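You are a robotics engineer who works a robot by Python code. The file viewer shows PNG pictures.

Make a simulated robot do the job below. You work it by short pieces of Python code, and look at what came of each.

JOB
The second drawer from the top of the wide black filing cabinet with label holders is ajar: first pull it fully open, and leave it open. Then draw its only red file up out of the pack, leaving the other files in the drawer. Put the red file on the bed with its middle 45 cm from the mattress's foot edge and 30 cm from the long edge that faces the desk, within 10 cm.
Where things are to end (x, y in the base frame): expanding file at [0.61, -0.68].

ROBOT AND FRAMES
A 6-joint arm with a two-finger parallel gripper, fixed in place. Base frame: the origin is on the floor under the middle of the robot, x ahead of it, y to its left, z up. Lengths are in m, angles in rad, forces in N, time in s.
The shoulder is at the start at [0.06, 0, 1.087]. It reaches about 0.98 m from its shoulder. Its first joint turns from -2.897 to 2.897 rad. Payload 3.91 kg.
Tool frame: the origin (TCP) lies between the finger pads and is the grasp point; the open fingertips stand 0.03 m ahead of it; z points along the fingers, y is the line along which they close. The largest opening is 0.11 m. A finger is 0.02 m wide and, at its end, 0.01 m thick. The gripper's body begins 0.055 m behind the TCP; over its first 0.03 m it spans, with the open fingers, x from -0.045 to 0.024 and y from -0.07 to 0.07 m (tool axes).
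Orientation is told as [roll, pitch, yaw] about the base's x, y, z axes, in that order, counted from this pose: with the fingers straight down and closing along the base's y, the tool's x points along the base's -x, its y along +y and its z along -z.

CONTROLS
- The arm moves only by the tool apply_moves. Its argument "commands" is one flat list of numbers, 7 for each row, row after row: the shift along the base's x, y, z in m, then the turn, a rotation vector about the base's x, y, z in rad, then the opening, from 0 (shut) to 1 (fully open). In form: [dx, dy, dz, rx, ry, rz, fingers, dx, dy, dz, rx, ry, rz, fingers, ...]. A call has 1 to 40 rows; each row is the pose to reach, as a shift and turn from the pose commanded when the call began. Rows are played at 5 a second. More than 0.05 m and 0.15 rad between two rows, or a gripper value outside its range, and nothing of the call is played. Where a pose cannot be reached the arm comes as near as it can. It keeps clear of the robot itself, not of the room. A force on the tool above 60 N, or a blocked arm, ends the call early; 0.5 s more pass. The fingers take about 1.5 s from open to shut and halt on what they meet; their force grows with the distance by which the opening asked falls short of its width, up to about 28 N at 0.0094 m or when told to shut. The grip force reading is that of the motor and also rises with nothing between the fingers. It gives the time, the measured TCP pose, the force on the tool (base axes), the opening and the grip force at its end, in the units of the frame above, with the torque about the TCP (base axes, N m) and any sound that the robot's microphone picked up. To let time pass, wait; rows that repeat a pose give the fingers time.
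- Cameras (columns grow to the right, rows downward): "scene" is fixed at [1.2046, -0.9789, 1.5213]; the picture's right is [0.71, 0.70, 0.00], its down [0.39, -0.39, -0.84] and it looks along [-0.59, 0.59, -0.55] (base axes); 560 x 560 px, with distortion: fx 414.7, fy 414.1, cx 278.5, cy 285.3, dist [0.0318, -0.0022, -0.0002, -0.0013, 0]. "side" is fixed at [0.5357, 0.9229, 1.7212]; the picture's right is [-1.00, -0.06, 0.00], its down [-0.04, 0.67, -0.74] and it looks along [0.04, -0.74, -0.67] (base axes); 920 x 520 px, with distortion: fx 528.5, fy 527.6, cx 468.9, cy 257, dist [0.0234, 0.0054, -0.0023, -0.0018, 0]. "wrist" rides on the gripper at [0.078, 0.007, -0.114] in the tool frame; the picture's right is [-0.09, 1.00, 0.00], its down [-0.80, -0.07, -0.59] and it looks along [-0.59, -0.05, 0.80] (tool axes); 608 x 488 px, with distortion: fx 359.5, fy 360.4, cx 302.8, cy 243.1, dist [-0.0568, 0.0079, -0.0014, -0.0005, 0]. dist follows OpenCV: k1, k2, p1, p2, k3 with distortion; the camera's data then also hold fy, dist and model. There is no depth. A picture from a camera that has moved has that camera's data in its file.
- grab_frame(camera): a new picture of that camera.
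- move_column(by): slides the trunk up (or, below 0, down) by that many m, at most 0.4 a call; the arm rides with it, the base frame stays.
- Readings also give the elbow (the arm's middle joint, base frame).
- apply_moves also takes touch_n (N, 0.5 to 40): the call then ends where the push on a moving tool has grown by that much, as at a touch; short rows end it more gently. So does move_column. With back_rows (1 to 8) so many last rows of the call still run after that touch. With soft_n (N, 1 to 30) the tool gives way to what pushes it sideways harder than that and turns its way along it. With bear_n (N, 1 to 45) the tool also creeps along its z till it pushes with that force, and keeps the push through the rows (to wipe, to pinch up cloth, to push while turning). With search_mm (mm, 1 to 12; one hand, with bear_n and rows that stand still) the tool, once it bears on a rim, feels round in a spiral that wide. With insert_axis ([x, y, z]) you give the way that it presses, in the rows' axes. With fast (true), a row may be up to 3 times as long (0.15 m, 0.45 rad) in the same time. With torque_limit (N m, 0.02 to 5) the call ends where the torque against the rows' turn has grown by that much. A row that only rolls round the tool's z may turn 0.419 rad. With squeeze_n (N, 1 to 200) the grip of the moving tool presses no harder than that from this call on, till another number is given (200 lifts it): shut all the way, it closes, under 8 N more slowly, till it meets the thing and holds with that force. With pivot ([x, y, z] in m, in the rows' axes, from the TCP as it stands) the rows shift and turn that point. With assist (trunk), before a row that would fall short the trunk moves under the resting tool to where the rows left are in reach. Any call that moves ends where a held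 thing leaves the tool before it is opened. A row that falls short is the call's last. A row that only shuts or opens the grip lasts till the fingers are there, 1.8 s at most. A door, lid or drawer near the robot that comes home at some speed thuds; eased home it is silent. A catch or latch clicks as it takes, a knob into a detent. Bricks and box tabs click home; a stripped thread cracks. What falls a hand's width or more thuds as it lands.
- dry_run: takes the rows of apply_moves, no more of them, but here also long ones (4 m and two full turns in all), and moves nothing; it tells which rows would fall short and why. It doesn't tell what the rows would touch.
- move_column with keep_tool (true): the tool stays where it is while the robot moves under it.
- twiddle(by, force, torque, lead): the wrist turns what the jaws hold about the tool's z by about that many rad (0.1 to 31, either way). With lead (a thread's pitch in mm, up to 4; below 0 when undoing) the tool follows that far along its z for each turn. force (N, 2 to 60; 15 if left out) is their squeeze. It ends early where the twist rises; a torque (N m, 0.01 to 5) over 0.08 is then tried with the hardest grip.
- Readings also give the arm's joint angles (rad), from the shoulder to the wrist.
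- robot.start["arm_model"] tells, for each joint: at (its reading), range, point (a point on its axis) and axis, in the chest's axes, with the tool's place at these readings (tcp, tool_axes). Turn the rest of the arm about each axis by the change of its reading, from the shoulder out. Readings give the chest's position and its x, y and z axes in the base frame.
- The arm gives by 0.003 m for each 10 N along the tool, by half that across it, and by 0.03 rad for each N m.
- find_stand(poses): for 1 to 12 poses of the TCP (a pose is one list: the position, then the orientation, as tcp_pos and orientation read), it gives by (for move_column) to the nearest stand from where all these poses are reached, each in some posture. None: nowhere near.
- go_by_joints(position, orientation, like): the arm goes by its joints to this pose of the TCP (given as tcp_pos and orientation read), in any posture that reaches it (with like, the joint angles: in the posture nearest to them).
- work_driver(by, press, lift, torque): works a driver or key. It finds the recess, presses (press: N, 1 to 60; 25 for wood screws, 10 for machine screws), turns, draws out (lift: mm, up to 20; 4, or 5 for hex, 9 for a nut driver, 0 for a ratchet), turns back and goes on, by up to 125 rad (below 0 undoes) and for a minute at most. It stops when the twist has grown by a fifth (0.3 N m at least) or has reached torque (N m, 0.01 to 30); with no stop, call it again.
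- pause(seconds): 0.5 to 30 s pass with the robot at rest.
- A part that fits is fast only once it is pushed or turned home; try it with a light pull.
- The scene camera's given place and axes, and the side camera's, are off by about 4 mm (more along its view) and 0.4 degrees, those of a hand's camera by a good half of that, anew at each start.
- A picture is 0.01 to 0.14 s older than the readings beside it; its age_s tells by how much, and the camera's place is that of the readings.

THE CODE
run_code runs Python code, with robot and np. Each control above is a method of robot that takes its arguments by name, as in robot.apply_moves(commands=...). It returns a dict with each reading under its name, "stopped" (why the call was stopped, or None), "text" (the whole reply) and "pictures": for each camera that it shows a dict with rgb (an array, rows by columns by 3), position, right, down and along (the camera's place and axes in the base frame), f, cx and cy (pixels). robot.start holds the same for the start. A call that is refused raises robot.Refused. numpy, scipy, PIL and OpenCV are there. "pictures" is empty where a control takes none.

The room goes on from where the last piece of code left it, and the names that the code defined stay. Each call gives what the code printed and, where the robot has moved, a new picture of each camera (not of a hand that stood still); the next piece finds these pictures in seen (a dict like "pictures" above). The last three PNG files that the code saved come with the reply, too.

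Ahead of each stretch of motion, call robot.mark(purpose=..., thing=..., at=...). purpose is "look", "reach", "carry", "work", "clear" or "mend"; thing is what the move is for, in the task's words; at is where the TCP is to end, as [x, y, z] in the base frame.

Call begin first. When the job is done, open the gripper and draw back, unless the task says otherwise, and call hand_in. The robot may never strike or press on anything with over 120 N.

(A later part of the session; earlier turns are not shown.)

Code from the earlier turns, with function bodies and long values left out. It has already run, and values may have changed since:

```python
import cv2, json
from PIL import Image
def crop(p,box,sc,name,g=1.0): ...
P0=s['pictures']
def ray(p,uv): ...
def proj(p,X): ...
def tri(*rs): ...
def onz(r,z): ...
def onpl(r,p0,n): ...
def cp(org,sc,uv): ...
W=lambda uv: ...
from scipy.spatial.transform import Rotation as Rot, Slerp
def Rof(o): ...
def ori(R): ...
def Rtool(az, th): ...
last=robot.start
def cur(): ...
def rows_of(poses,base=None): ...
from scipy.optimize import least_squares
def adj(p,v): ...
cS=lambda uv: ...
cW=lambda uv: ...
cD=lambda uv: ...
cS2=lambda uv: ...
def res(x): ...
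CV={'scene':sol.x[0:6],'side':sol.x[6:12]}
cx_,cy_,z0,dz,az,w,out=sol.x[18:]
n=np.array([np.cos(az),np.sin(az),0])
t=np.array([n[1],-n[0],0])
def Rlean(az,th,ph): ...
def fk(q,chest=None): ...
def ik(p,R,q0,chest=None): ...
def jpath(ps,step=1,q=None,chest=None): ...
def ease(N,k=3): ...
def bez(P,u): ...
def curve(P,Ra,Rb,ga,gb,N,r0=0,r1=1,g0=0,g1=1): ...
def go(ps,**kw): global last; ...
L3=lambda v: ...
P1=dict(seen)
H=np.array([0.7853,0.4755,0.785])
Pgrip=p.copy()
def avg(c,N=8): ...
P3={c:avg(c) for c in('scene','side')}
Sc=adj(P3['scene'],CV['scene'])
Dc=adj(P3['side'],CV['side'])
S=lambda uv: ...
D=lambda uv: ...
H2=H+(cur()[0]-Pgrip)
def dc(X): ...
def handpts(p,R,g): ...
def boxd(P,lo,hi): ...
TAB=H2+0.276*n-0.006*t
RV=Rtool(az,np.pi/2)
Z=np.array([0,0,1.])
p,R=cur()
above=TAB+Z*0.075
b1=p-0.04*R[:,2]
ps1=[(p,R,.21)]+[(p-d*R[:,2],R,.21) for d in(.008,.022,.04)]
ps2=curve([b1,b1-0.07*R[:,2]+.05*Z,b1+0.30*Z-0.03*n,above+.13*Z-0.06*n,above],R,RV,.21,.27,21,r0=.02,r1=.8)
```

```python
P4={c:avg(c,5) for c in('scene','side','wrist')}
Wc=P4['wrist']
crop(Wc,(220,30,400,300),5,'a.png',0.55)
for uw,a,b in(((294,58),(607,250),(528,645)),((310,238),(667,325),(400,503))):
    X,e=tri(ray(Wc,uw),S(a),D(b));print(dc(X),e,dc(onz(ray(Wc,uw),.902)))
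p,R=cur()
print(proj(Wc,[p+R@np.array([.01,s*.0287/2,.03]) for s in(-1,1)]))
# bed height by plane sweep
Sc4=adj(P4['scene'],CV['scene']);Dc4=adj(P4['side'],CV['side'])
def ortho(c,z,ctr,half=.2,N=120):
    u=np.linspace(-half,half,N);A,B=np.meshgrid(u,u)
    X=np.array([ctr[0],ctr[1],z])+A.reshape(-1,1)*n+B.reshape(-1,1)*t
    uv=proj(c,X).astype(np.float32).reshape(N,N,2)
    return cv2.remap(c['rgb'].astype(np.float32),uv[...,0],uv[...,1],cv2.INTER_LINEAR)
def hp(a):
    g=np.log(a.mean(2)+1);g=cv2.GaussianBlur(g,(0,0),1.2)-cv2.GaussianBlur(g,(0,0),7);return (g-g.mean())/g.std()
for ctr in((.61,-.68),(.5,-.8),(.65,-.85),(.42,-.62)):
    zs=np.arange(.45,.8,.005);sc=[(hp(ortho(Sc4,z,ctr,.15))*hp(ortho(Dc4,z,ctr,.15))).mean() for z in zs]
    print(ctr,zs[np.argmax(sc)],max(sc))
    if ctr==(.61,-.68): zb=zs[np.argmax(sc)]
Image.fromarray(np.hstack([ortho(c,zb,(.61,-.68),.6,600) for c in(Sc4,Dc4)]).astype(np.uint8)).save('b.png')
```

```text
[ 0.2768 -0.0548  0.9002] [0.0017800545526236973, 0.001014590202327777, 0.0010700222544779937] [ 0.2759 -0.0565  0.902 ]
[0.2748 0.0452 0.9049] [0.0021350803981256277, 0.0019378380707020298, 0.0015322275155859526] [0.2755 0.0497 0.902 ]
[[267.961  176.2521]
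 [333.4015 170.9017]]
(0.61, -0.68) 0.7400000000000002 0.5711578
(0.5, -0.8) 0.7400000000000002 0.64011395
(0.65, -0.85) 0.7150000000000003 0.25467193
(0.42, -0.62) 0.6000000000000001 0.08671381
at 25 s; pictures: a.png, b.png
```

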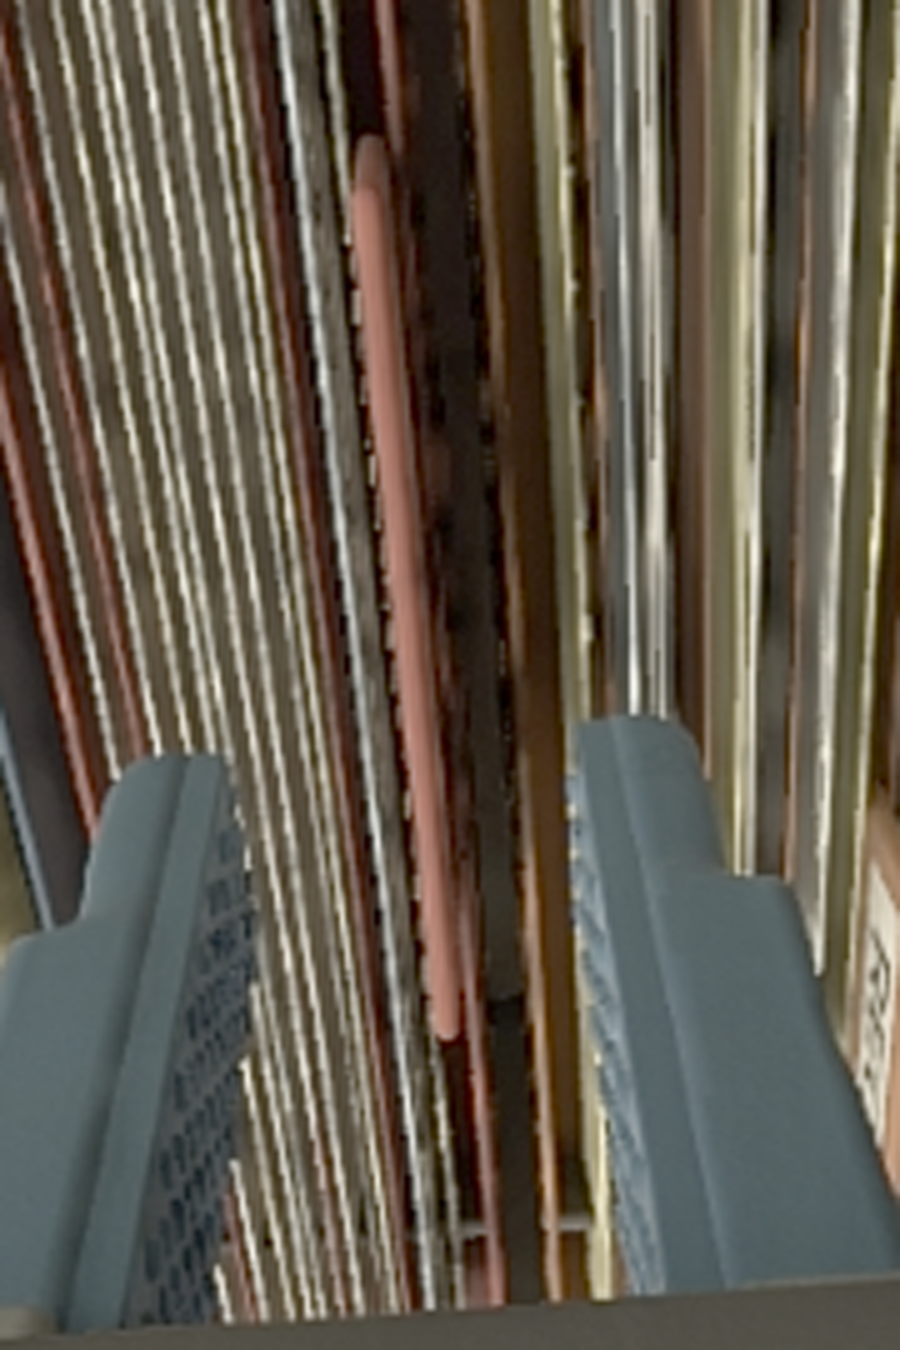

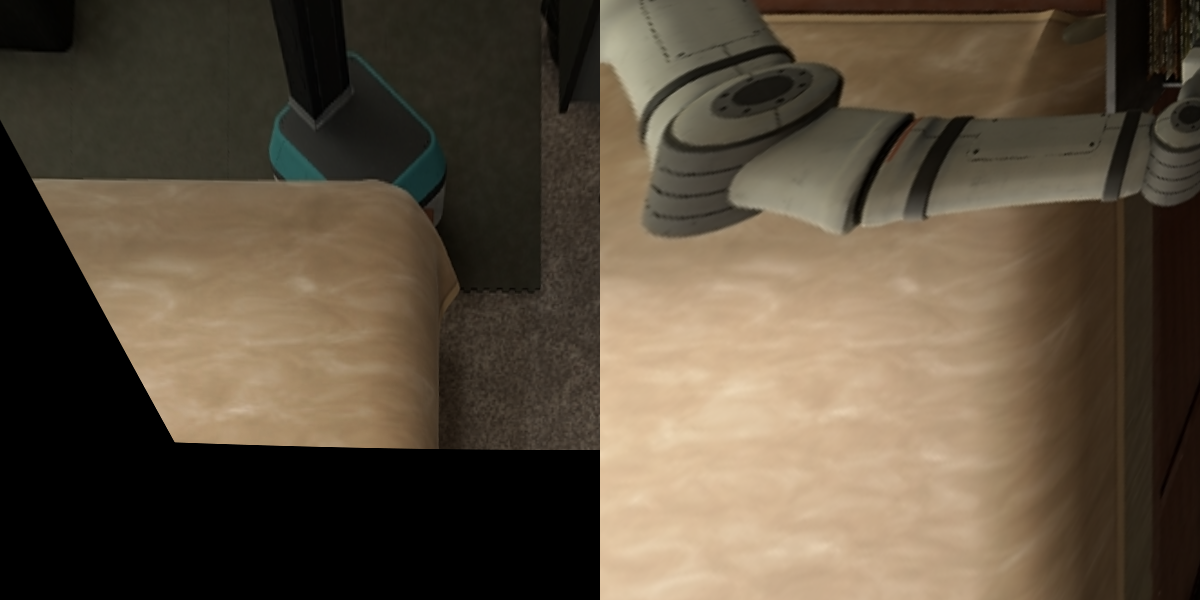

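```python
TAB=H2+0.2757*n-0.005*t;TAB[2]=.902
GT=TAB.copy();GT[2]=.904
p,R=cur()
ps=curve([p,GT],R,RV,.27,.18,10)
robot.mark(purpose='reach',thing='red file',at=L3(GT))
go(ps,touch_n=3);
```

```text
time_s: 28.5
tcp_pos: [0.6789, 0.3744, 0.9179]
orientation: [-0.004, 0.001, -0.783]
wrist_force: [-0.1, 0.1, 0.4]
torque: [0.02, -0.04, 0.01]
opening: 0.0198
finger_force: 0.0
joint angles: [-0.545, 1.094, 0.0, 0.913, 0.0, 1.138, 1.326]
elbow: [0.3796, 0.1919, 1.2366]
joints allow a turn about the tool's z of: [1.571, -4.189]
trunk travel left (down, up): [-0.512, 0.098]
chest position: [0.0, 0.0002, 1.0949]
chest axes: [[1.0, 0.0, -0.0001], [0.0, 1.0, -0.0001], [0.0001, 0.0001, 1.0]]
stopped in row 9: the force on the tool changed by as much as was asked; the commanded pose now lies on the row's line, as far along as the tool got
at 28 s; pictures: scene, wrist, side
```

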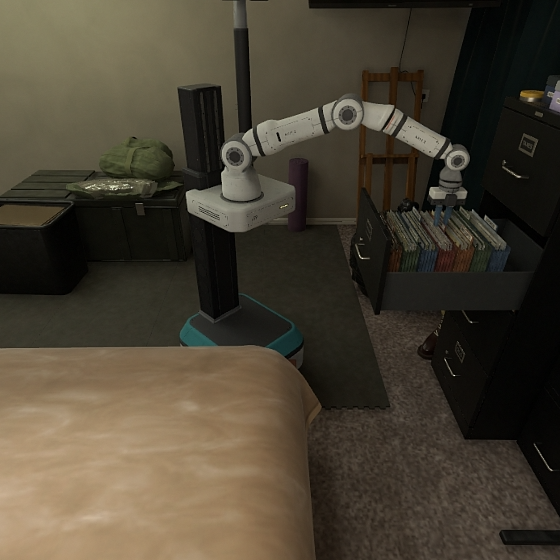

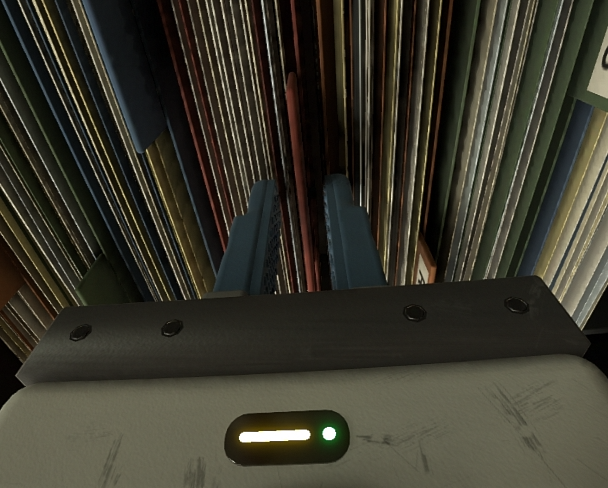

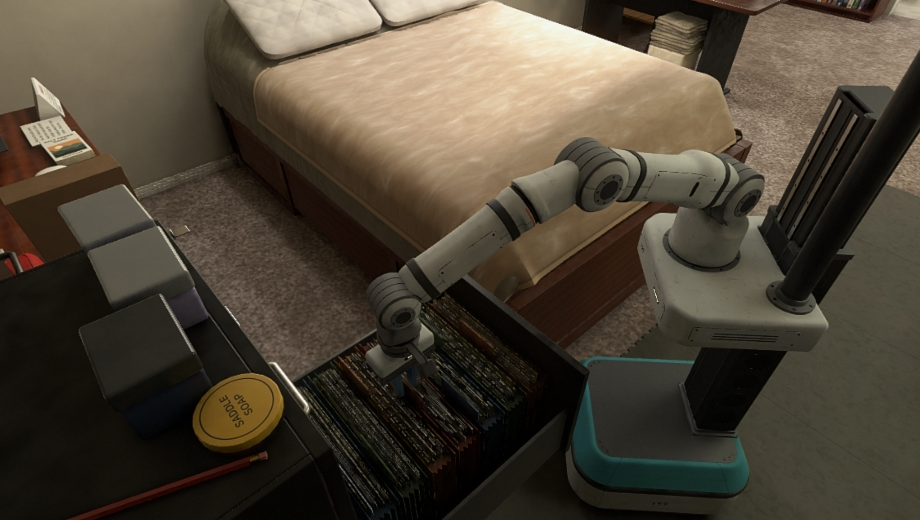

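```python
P5={c:avg(c,6) for c in('scene','side','wrist')}
crop(P5['wrist'],(220,30,400,300),5,'a.png',0.5)
crop(P5['scene'],(410,195,490,270),14,'b.png',0.6)
crop(P5['side'],(360,330,500,480),8,'c.png',0.5)
print(dc(cur()[0]))
```

```text
[ 0.2751 -0.0044  0.9179]
at 28 s; pictures: a.png, b.png, c.png
```

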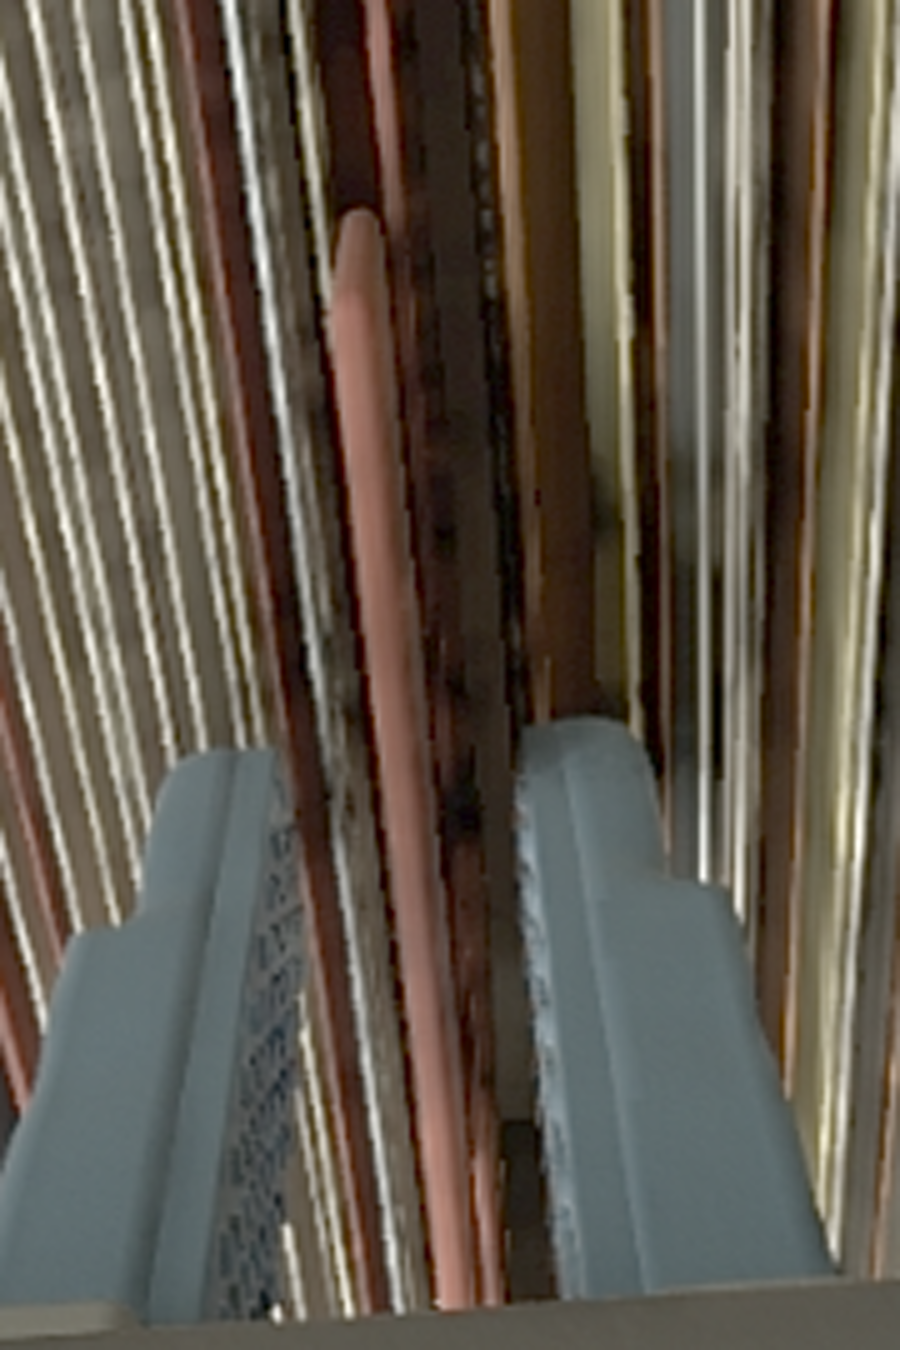

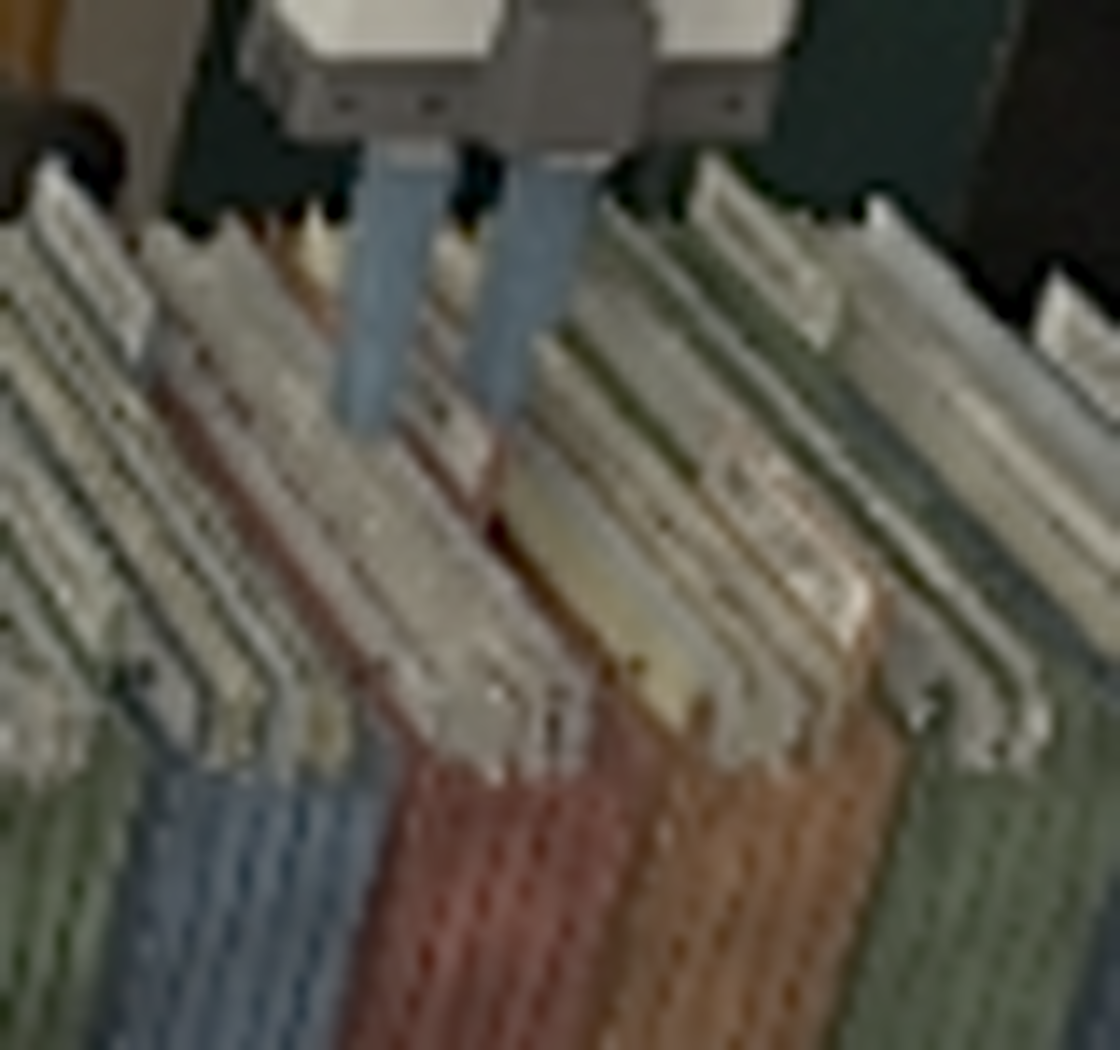

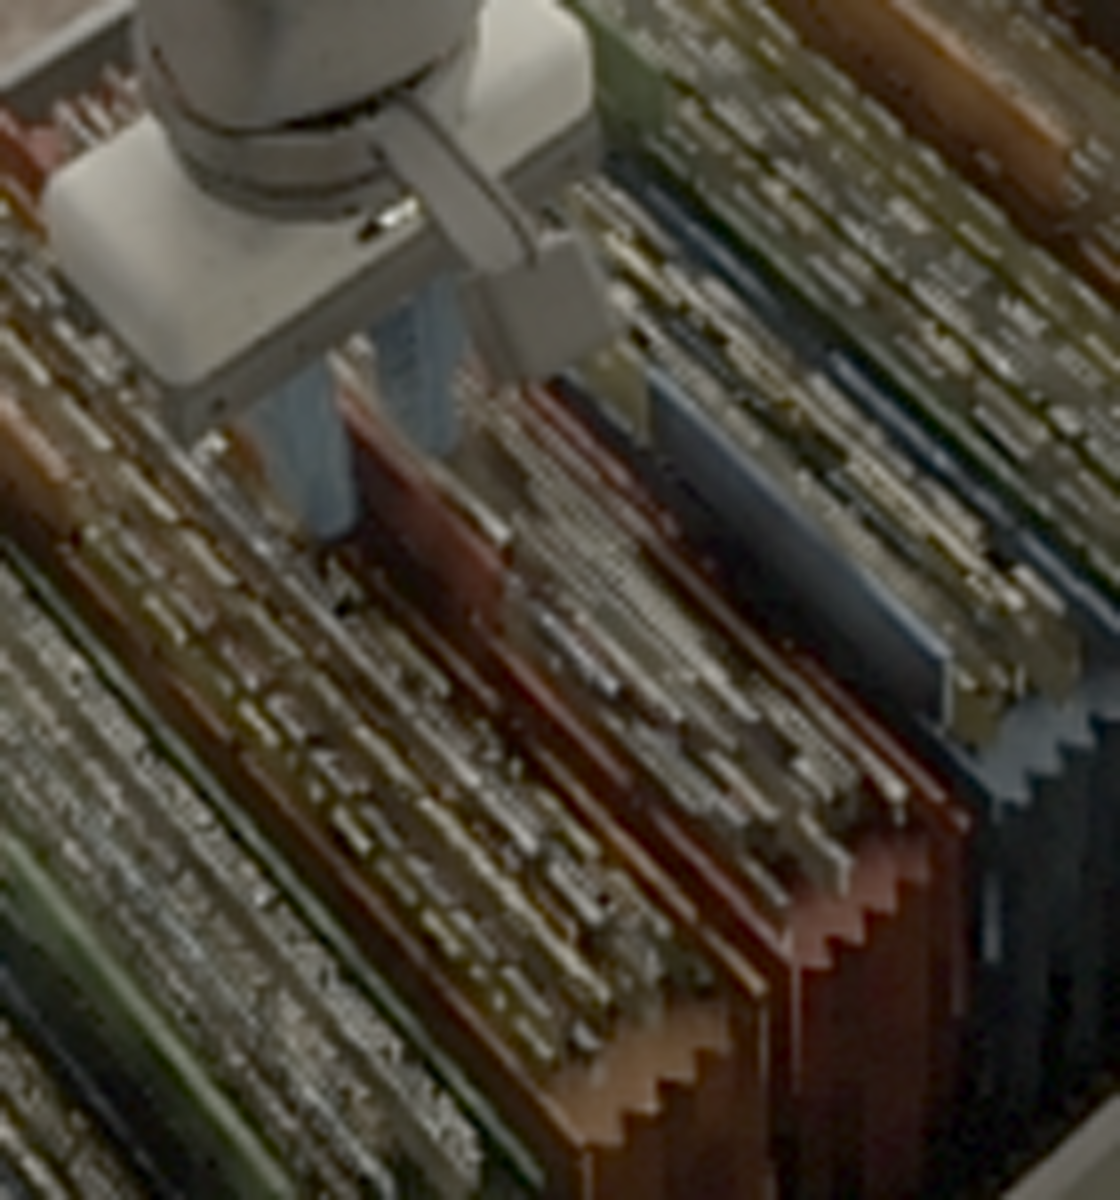

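```python
p,R=cur()
q=TAB.copy();q[2]=p[2]
ps=[(p,R,.072)]+[(q-Z*0.0025*(i+1),RV,.072) for i in range(6)]
robot.mark(purpose='reach',thing='red file',at=L3(ps[-1][0]))
go(ps,touch_n=3);
print(dc(cur()[0]))
crop(avg('wrist',3),(220,30,400,300),5,'a.png',0.5)
```

```text
time_s: 29.8
tcp_pos: [0.6788, 0.3749, 0.9179]
orientation: [-0.004, -0.001, -0.783]
wrist_force: [0.9, -1.0, 1.5]
torque: [-0.04, -0.04, 0.01]
opening: 0.0075
finger_force: 0.3
joint angles: [-0.545, 1.094, 0.0, 0.913, -0.002, 1.138, 1.328]
elbow: [0.3796, 0.1919, 1.2366]
joints allow a turn about the tool's z of: [1.571, -4.189]
trunk travel left (down, up): [-0.512, 0.098]
chest position: [0.0, -0.0, 1.0948]
chest axes: [[1.0, 0.0, -0.0002], [0.0, 1.0, 0.0001], [0.0002, -0.0001, 1.0]]
stopped in row 3: the force on the tool changed by as much as was asked; the commanded pose now lies on the row's line, as far along as the tool got
[ 0.2754 -0.0049  0.9179]
at 30 s; pictures: scene, wrist, side, a.png
```

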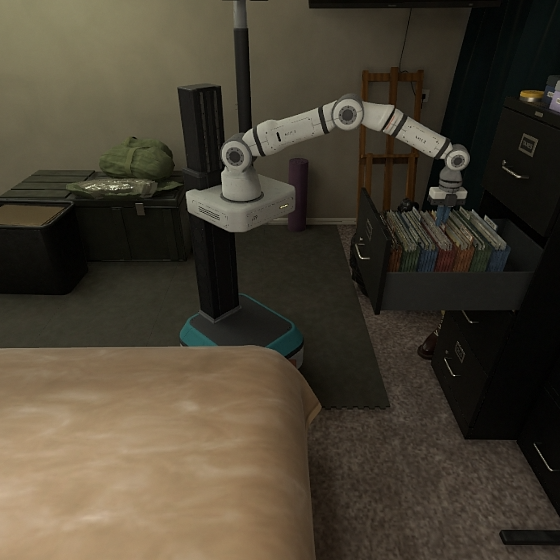

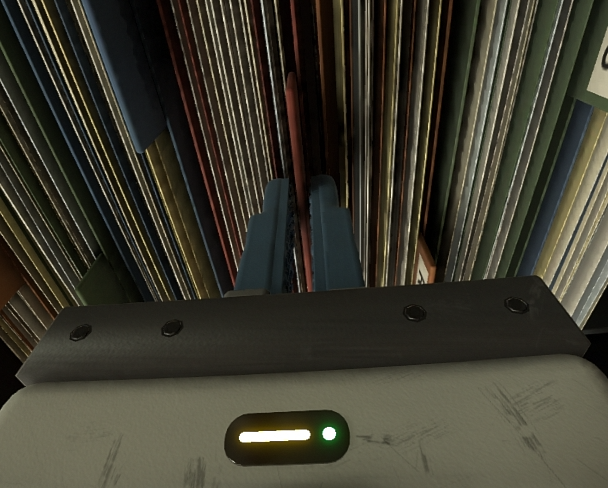

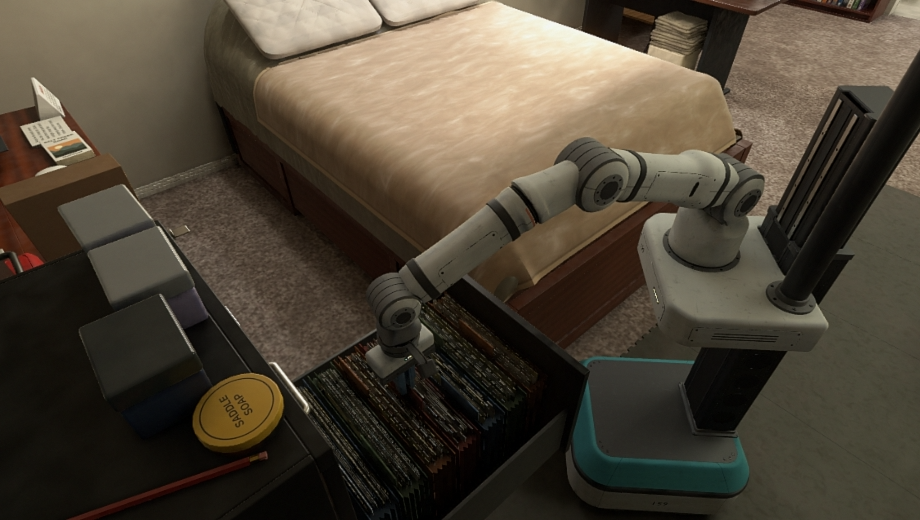

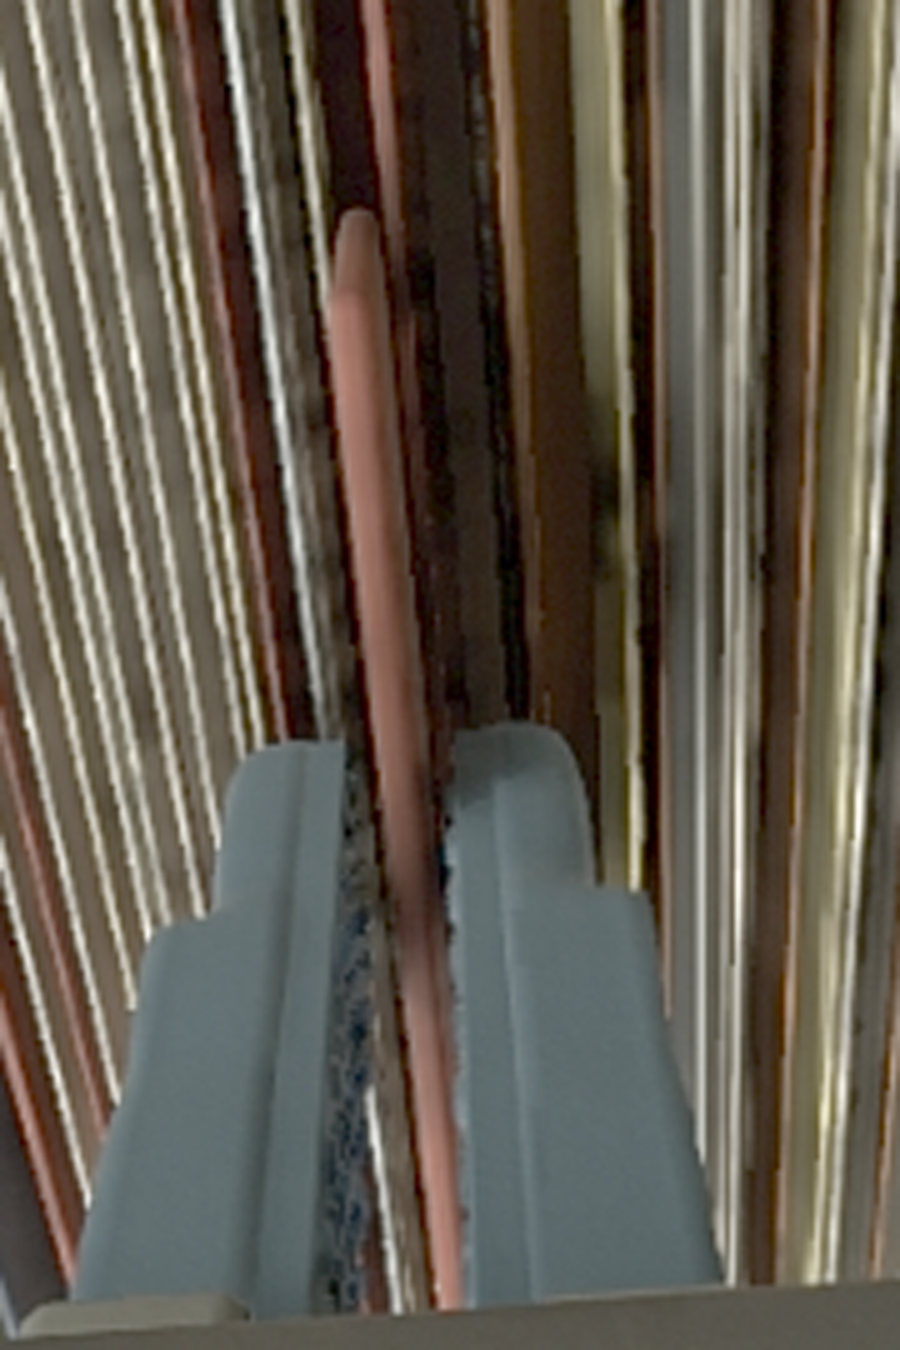

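```python
p,R=cur()
robot.mark(purpose='reach',thing='red file',at=L3(p))
go([(p,R,0)])
PG,RG=cur()
if 0.0002<last['opening']<0.008 or last['finger_force']>20:
    robot.mark(purpose='work',thing='red file',at=L3(PG+Z*.095))
    last=robot.move_column(by=0.095,touch_n=25);print(last['text'])
crop(avg('wrist',3),(160,0,460,300),3,'a.png',0.5)
crop(avg('scene',4),(350,150,550,320),6,'b.png',0.55)
```

```text
time_s: 30.4
tcp_pos: [0.6804, 0.3751, 0.9179]
orientation: [0.004, 0.0, -0.782]
wrist_force: [0.2, 0.8, 0.4]
mean force: [-0.09, -0.19, 0.31]
torque: [-0.06, 0.08, 0.02]
opening: 0.0027
finger_force: 28.0
joint angles: [-0.545, 1.089, 0.0, 0.923, 0.0, 1.126, 1.328]
elbow: [0.3758, 0.1918, 1.2375]
joints allow a turn about the tool's z of: [1.571, -4.189]
trunk travel left (down, up): [-0.512, 0.098]
chest position: [0.0, 0.0003, 1.0949]
chest axes: [[1.0, 0.0, -0.0002], [0.0, 1.0, -0.0002], [0.0002, 0.0002, 1.0]]
time_s: 37.1
tcp_pos: [0.6801, 0.3752, 1.0124]
orientation: [0.0, 0.0, -0.785]
wrist_force: [0.2, 0.0, -4.0]
torque: [0.04, -0.05, 0.0]
opening: 0.0026
finger_force: 28.0
joint angles: [-0.545, 1.091, 0.0, 0.923, 0.0, 1.126, 1.328]
elbow: [0.3747, 0.1916, 1.3326]
trunk travel left (down, up): [-0.607, 0.003]
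chest position: [0.0007, -0.0006, 1.1903]
chest axes: [[1.0, 0.0, -0.0007], [0.0, 1.0, -0.0004], [0.0007, 0.0004, 1.0]]
at 37 s; pictures: scene, wrist, side, a.png, b.png
```

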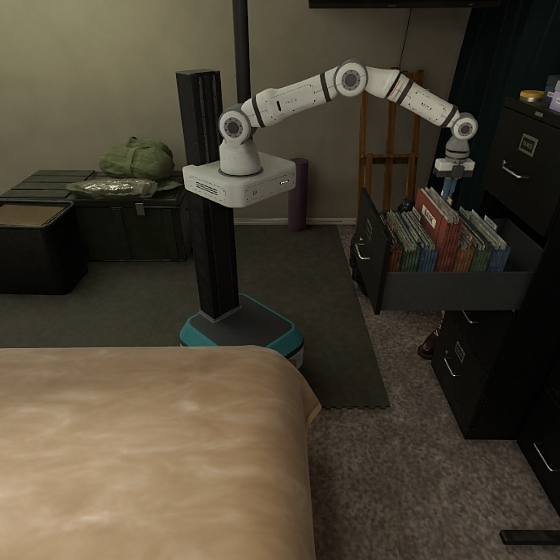

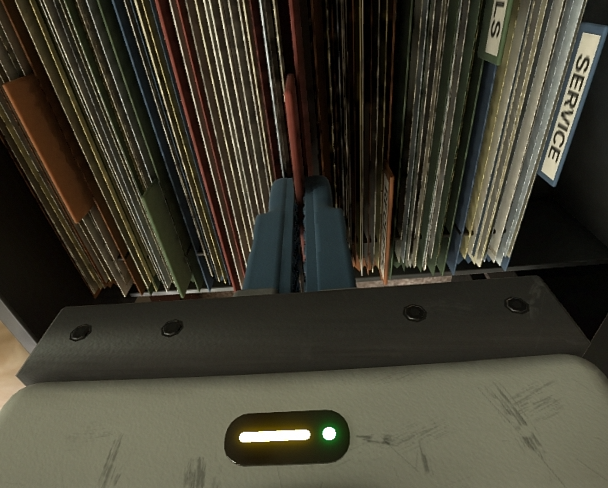

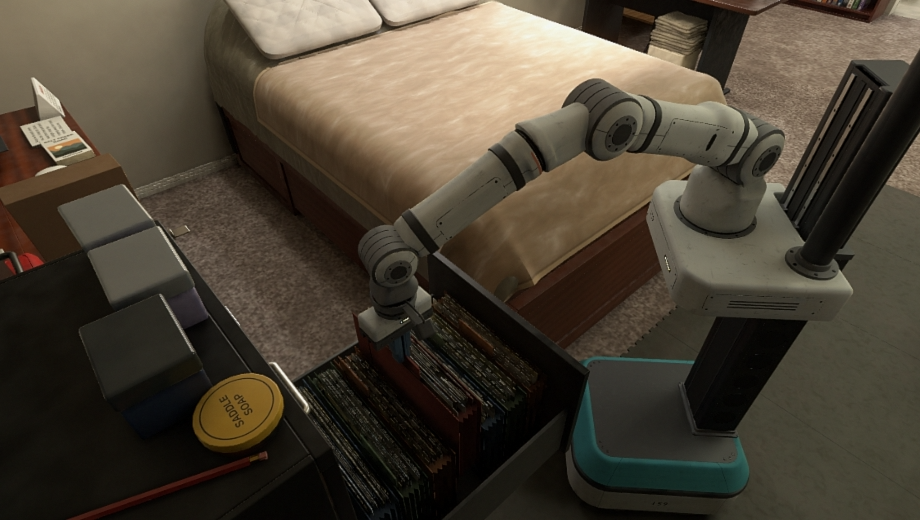

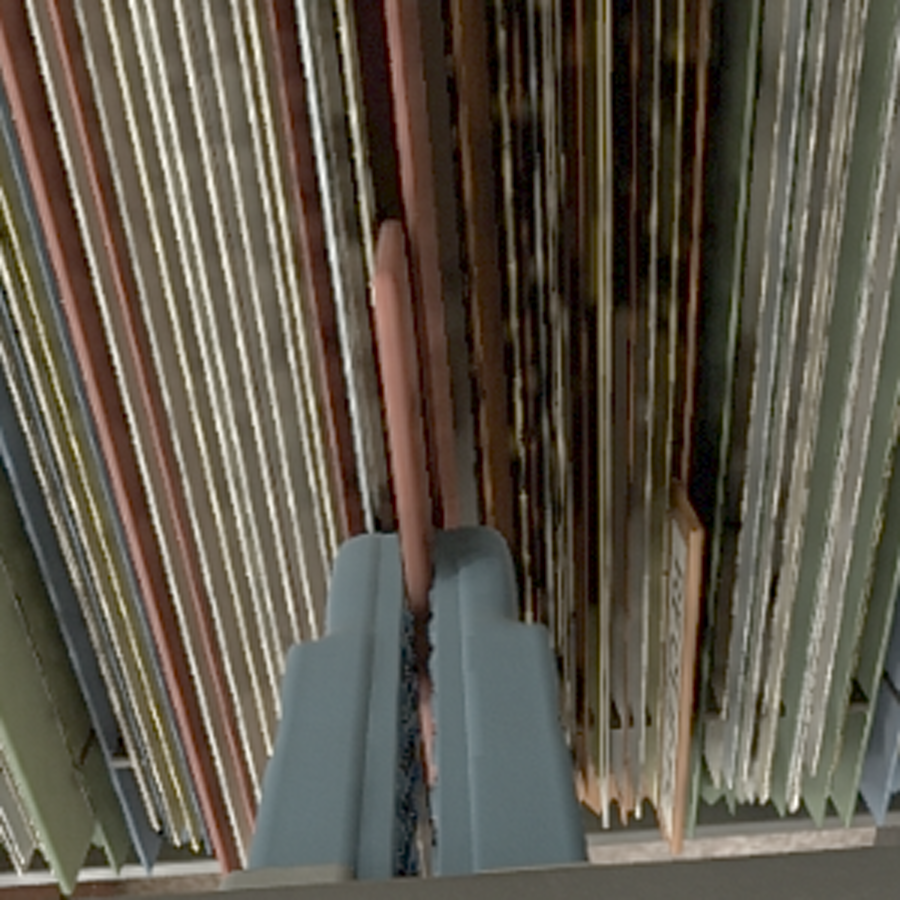

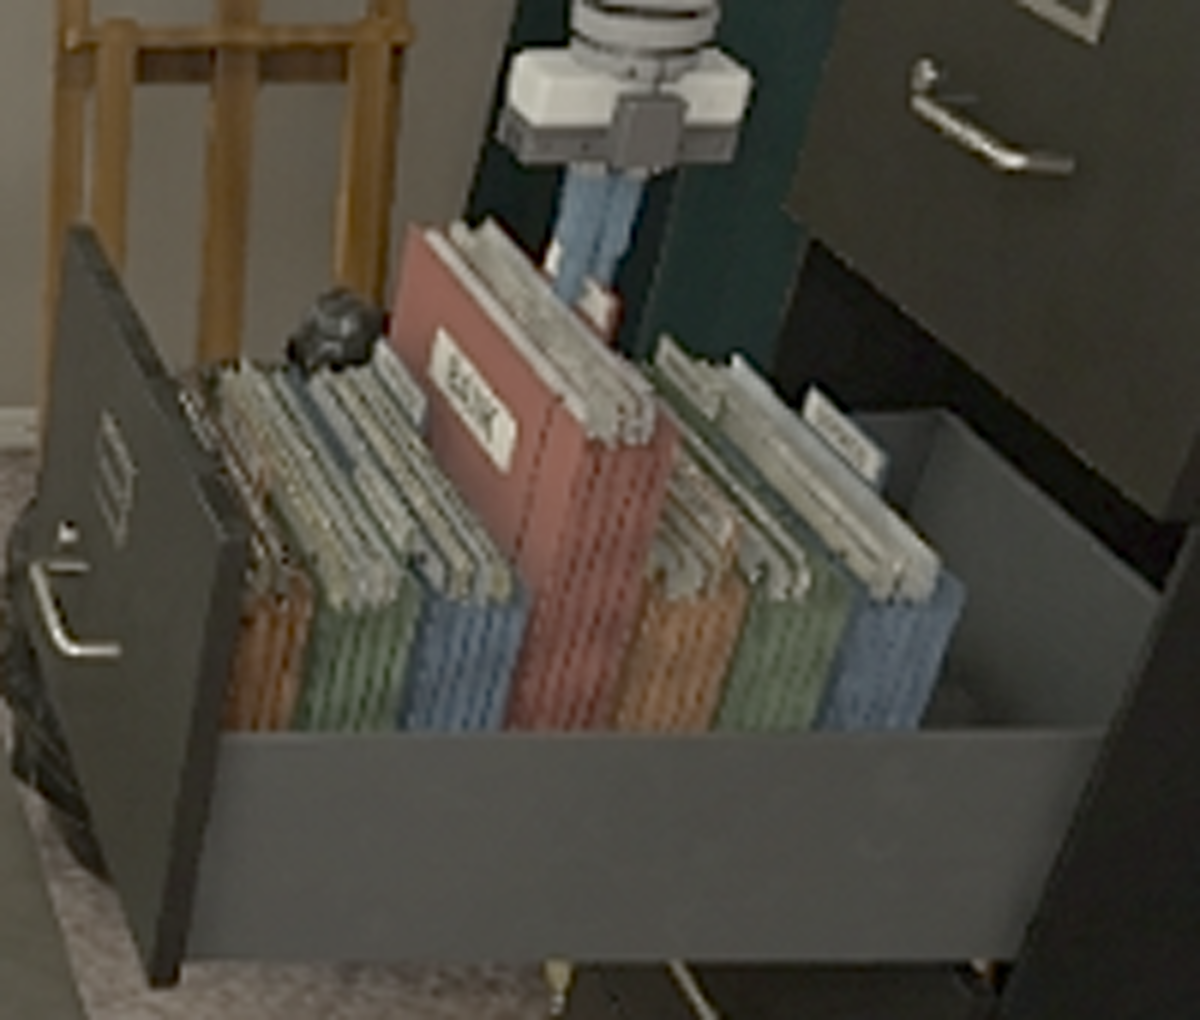

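```python
p,R=cur()
ps=[(p+Z*.175*s_,R,0) for s_ in ease(14,3)]
d=robot.dry_run(commands=rows_of(ps))['text'];print(d)
if d.startswith('every'):
    robot.mark(purpose='work',thing='red file',at=L3(ps[-1][0]))
    go(ps)
P6={c:avg(c,5) for c in('scene','side','wrist')}
crop(P6['wrist'],(160,0,460,300),3,'a.png',0.5)
crop(P6['scene'],(370,80,550,300),5,'b.png',0.55)
crop(P6['side'],(260,220,560,520),4,'c.png',0.5)
```

```text
every row is in reach
time_s: 41.2
tcp_pos: [0.6781, 0.3756, 1.1889]
orientation: [0.0, 0.0, -0.785]
wrist_force: [0.6, -0.2, -5.3]
torque: [0.07, -0.08, 0.04]
opening: 0.0026
finger_force: 27.8
joint angles: [-0.546, 0.969, 0.0, 0.682, 0.0, 1.489, 1.33]
elbow: [0.3599, 0.1802, 1.3761]
joints allow a turn about the tool's z of: [1.571, -4.189]
trunk travel left (down, up): [-0.607, 0.003]
chest position: [0.0004, -0.0008, 1.1903]
chest axes: [[1.0, 0.0, -0.0005], [0.0, 1.0, -0.0002], [0.0005, 0.0002, 1.0]]
at 41 s; pictures: scene, wrist, side, a.png, b.png, c.png
```

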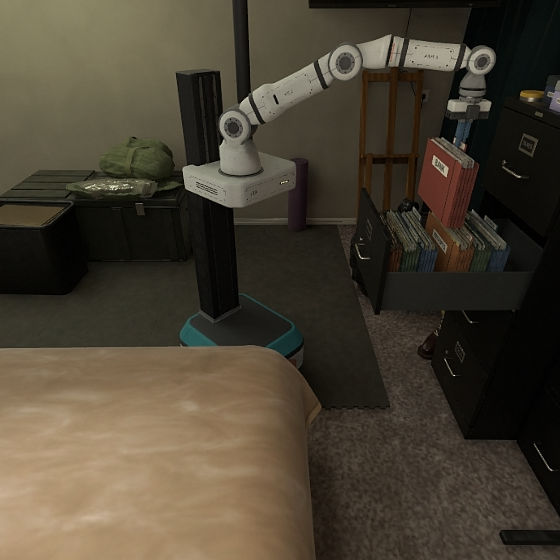

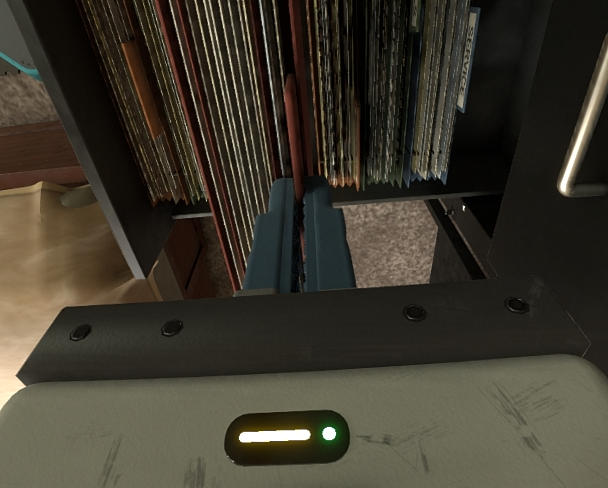

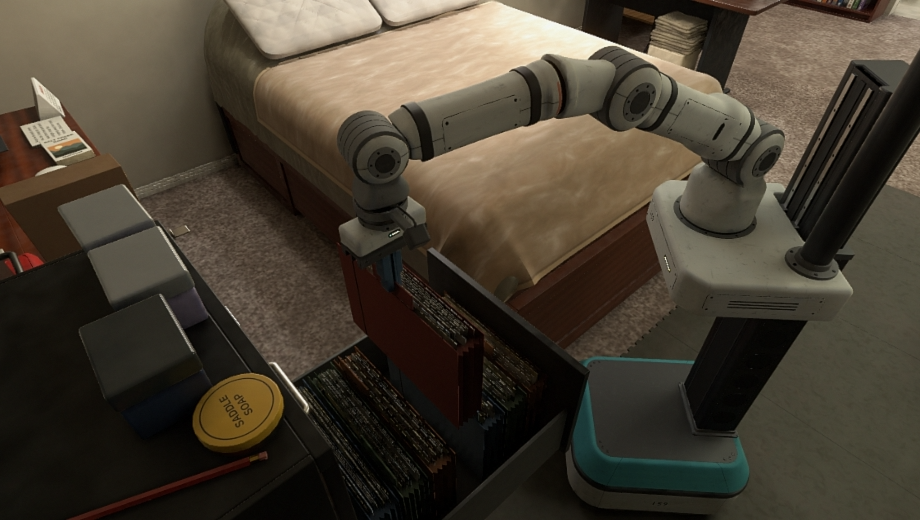

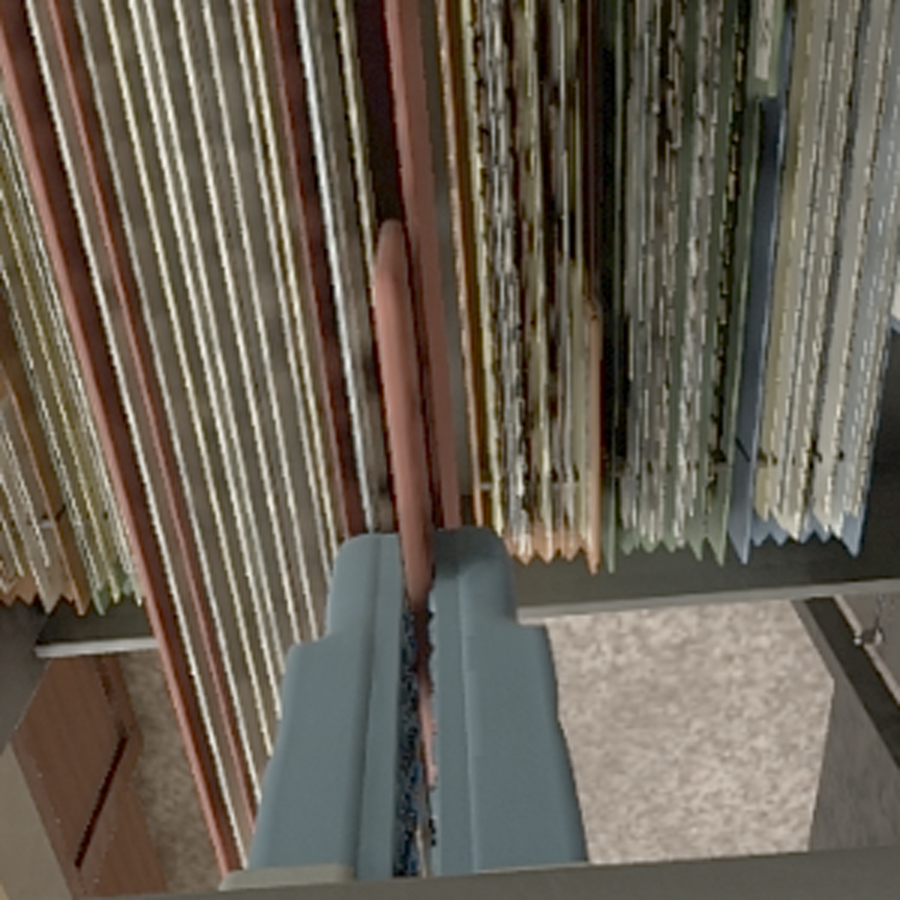

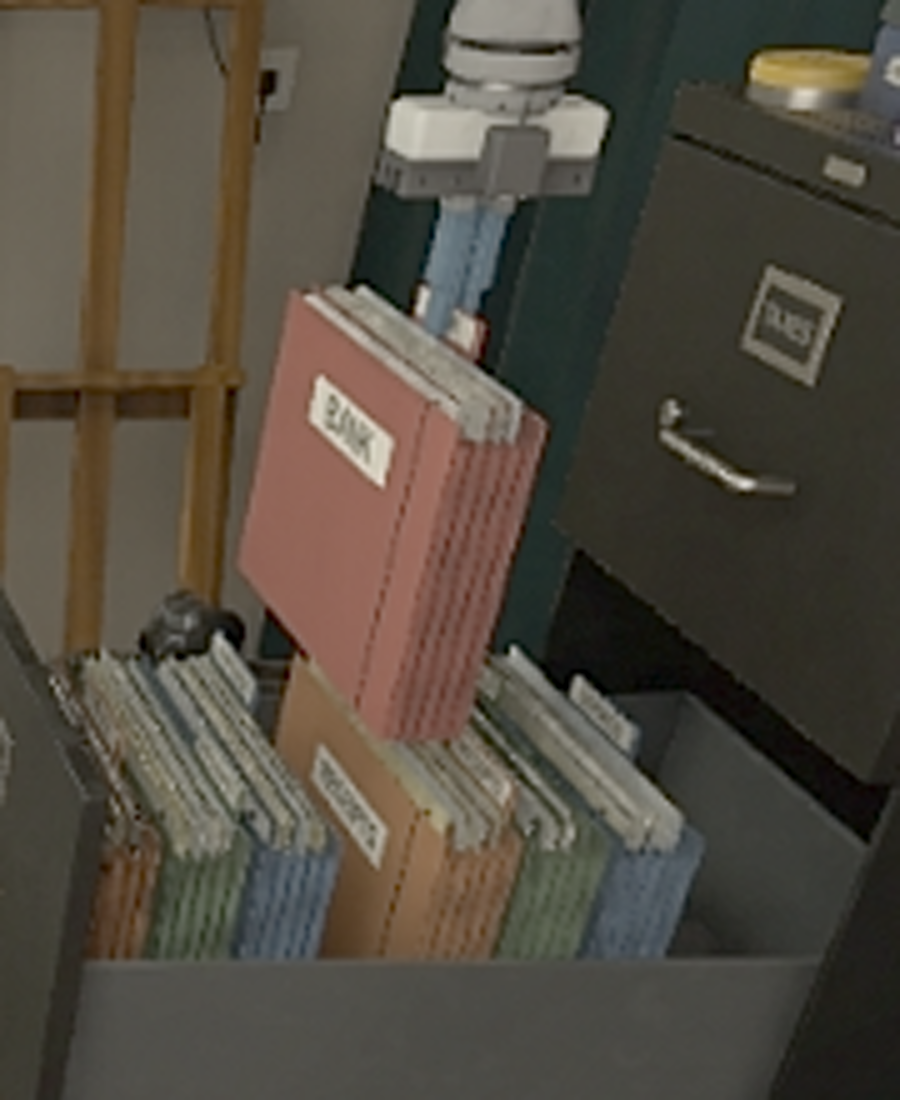

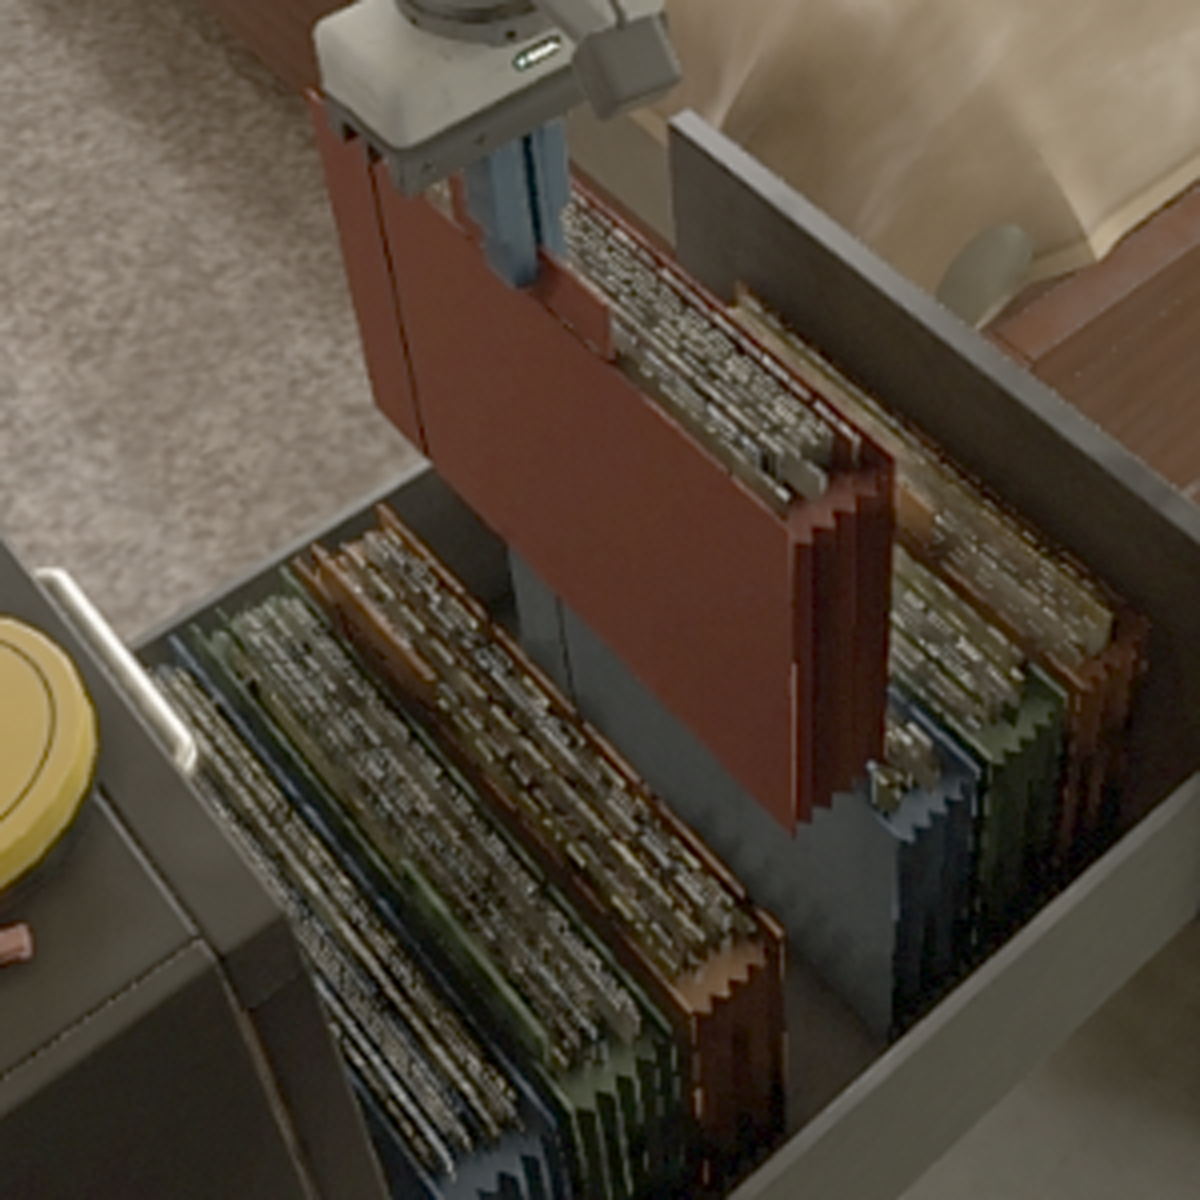

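```python
Sc6=adj(P6['scene'],CV['scene']);Dc6=adj(P6['side'],CV['side'])
p,R=cur()
s6=lambda uv:cp((370,80),5,uv);d6=lambda uv:cp((260,220),4,uv)
# box corners: (x idx: 0 right(-x) /1 left(+x), y idx: 0 front/1 back, z idx: 0 top/1 bottom)
ob=[(Sc6,s6((292,292)),1,0,0),(Sc6,s6((238,568)),1,0,1),(Sc6,s6((383,741)),0,0,1),(Sc6,s6((462,738)),0,1,1),(Sc6,s6((547,423)),0,1,0),(Sc6,s6((458,425)),0,0,0),
(Dc6,d6((308,90)),0,1,0),(Dc6,d6((375,405)),0,1,1),(Dc6,d6((793,838)),1,1,1),(Dc6,d6((790,527)),1,1,0),(Dc6,d6((895,460)),1,0,0)]
def rb(x):
    Q=Rot.from_rotvec([x[6],x[7],0]).as_matrix()
    return np.concatenate([proj(c,p+R@Q@np.array([x[i],x[2+j],x[4+k]]))[0]-uv for c,uv,i,j,k in ob])
sb=least_squares(rb,[-.15,.15,-.05,0,.04,.24,0,0]);print(sb.x,np.abs(sb.fun).max())
Q=Rot.from_rotvec([sb.x[6],sb.x[7],0]).as_matrix()
print('edge',Q@[sb.x[:2].mean(),sb.x[2],sb.x[5]],'mid',Q@[sb.x[:2].mean(),sb.x[2:4].mean(),sb.x[4:6].mean()])
# bed height map and edges
T=np.array([.61,-.68,0])
Sb=adj(P5['scene'],CV['scene']);Db=adj(P1['side'],CV['side'])
for b in(-.1,0,.1,.18):
    o=[]
    for a in(-.15,0,.1,.15):
        c=T+a*n+b*t;zs=np.arange(.69,.78,.002)
        sc=[(hp(ortho(Sb,z,c,.08,64))*hp(ortho(Db,z,c,.08,64))).mean() for z in zs];o.append((round(zs[np.argmax(sc)],3),round(float(max(sc)),2)))
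    print(b,o)
D0=adj(P0['side'],CV['side'])
for uv in((497,403),(402,314),(239,164)):
    X=onz(ray(D0,uv),0);print('bed frame foot',X,(X-T)@n,(X-T)@t)
```

```text
[-0.1521  0.1523 -0.0449  0.0038  0.0437  0.2426 -0.0092 -0.0039] 1.023174140239064
edge [-0.0008 -0.0427  0.243 ] mid [-0.0004 -0.0192  0.1433]
-0.1 [(np.float64(0.742), 0.9), (np.float64(0.74), 0.92), (np.float64(0.74), 0.94), (np.float64(0.74), 0.7)]
0 [(np.float64(0.742), 0.91), (np.float64(0.74), 0.93), (np.float64(0.74), 0.94), (np.float64(0.74), 0.71)]
0.1 [(np.float64(0.742), 0.9), (np.float64(0.74), 0.89), (np.float64(0.74), 0.93), (np.float64(0.74), 0.82)]
0.18 [(np.float64(0.742), 0.92), (np.float64(0.742), 0.86), (np.float64(0.74), 0.92), (np.float64(0.74), 0.78)]
bed frame foot [ 0.4872 -0.1588  0.    ] 0.2823398429251207 -0.4550319154467765
bed frame foot [ 0.9036 -0.5744  0.    ] 0.28204765933212 0.1333093411456975
bed frame foot [ 2.0367 -1.6924  0.    ] 0.290595936320117 1.7250708869719191
at 41 s; pictures: none, as the robot has not moved
```

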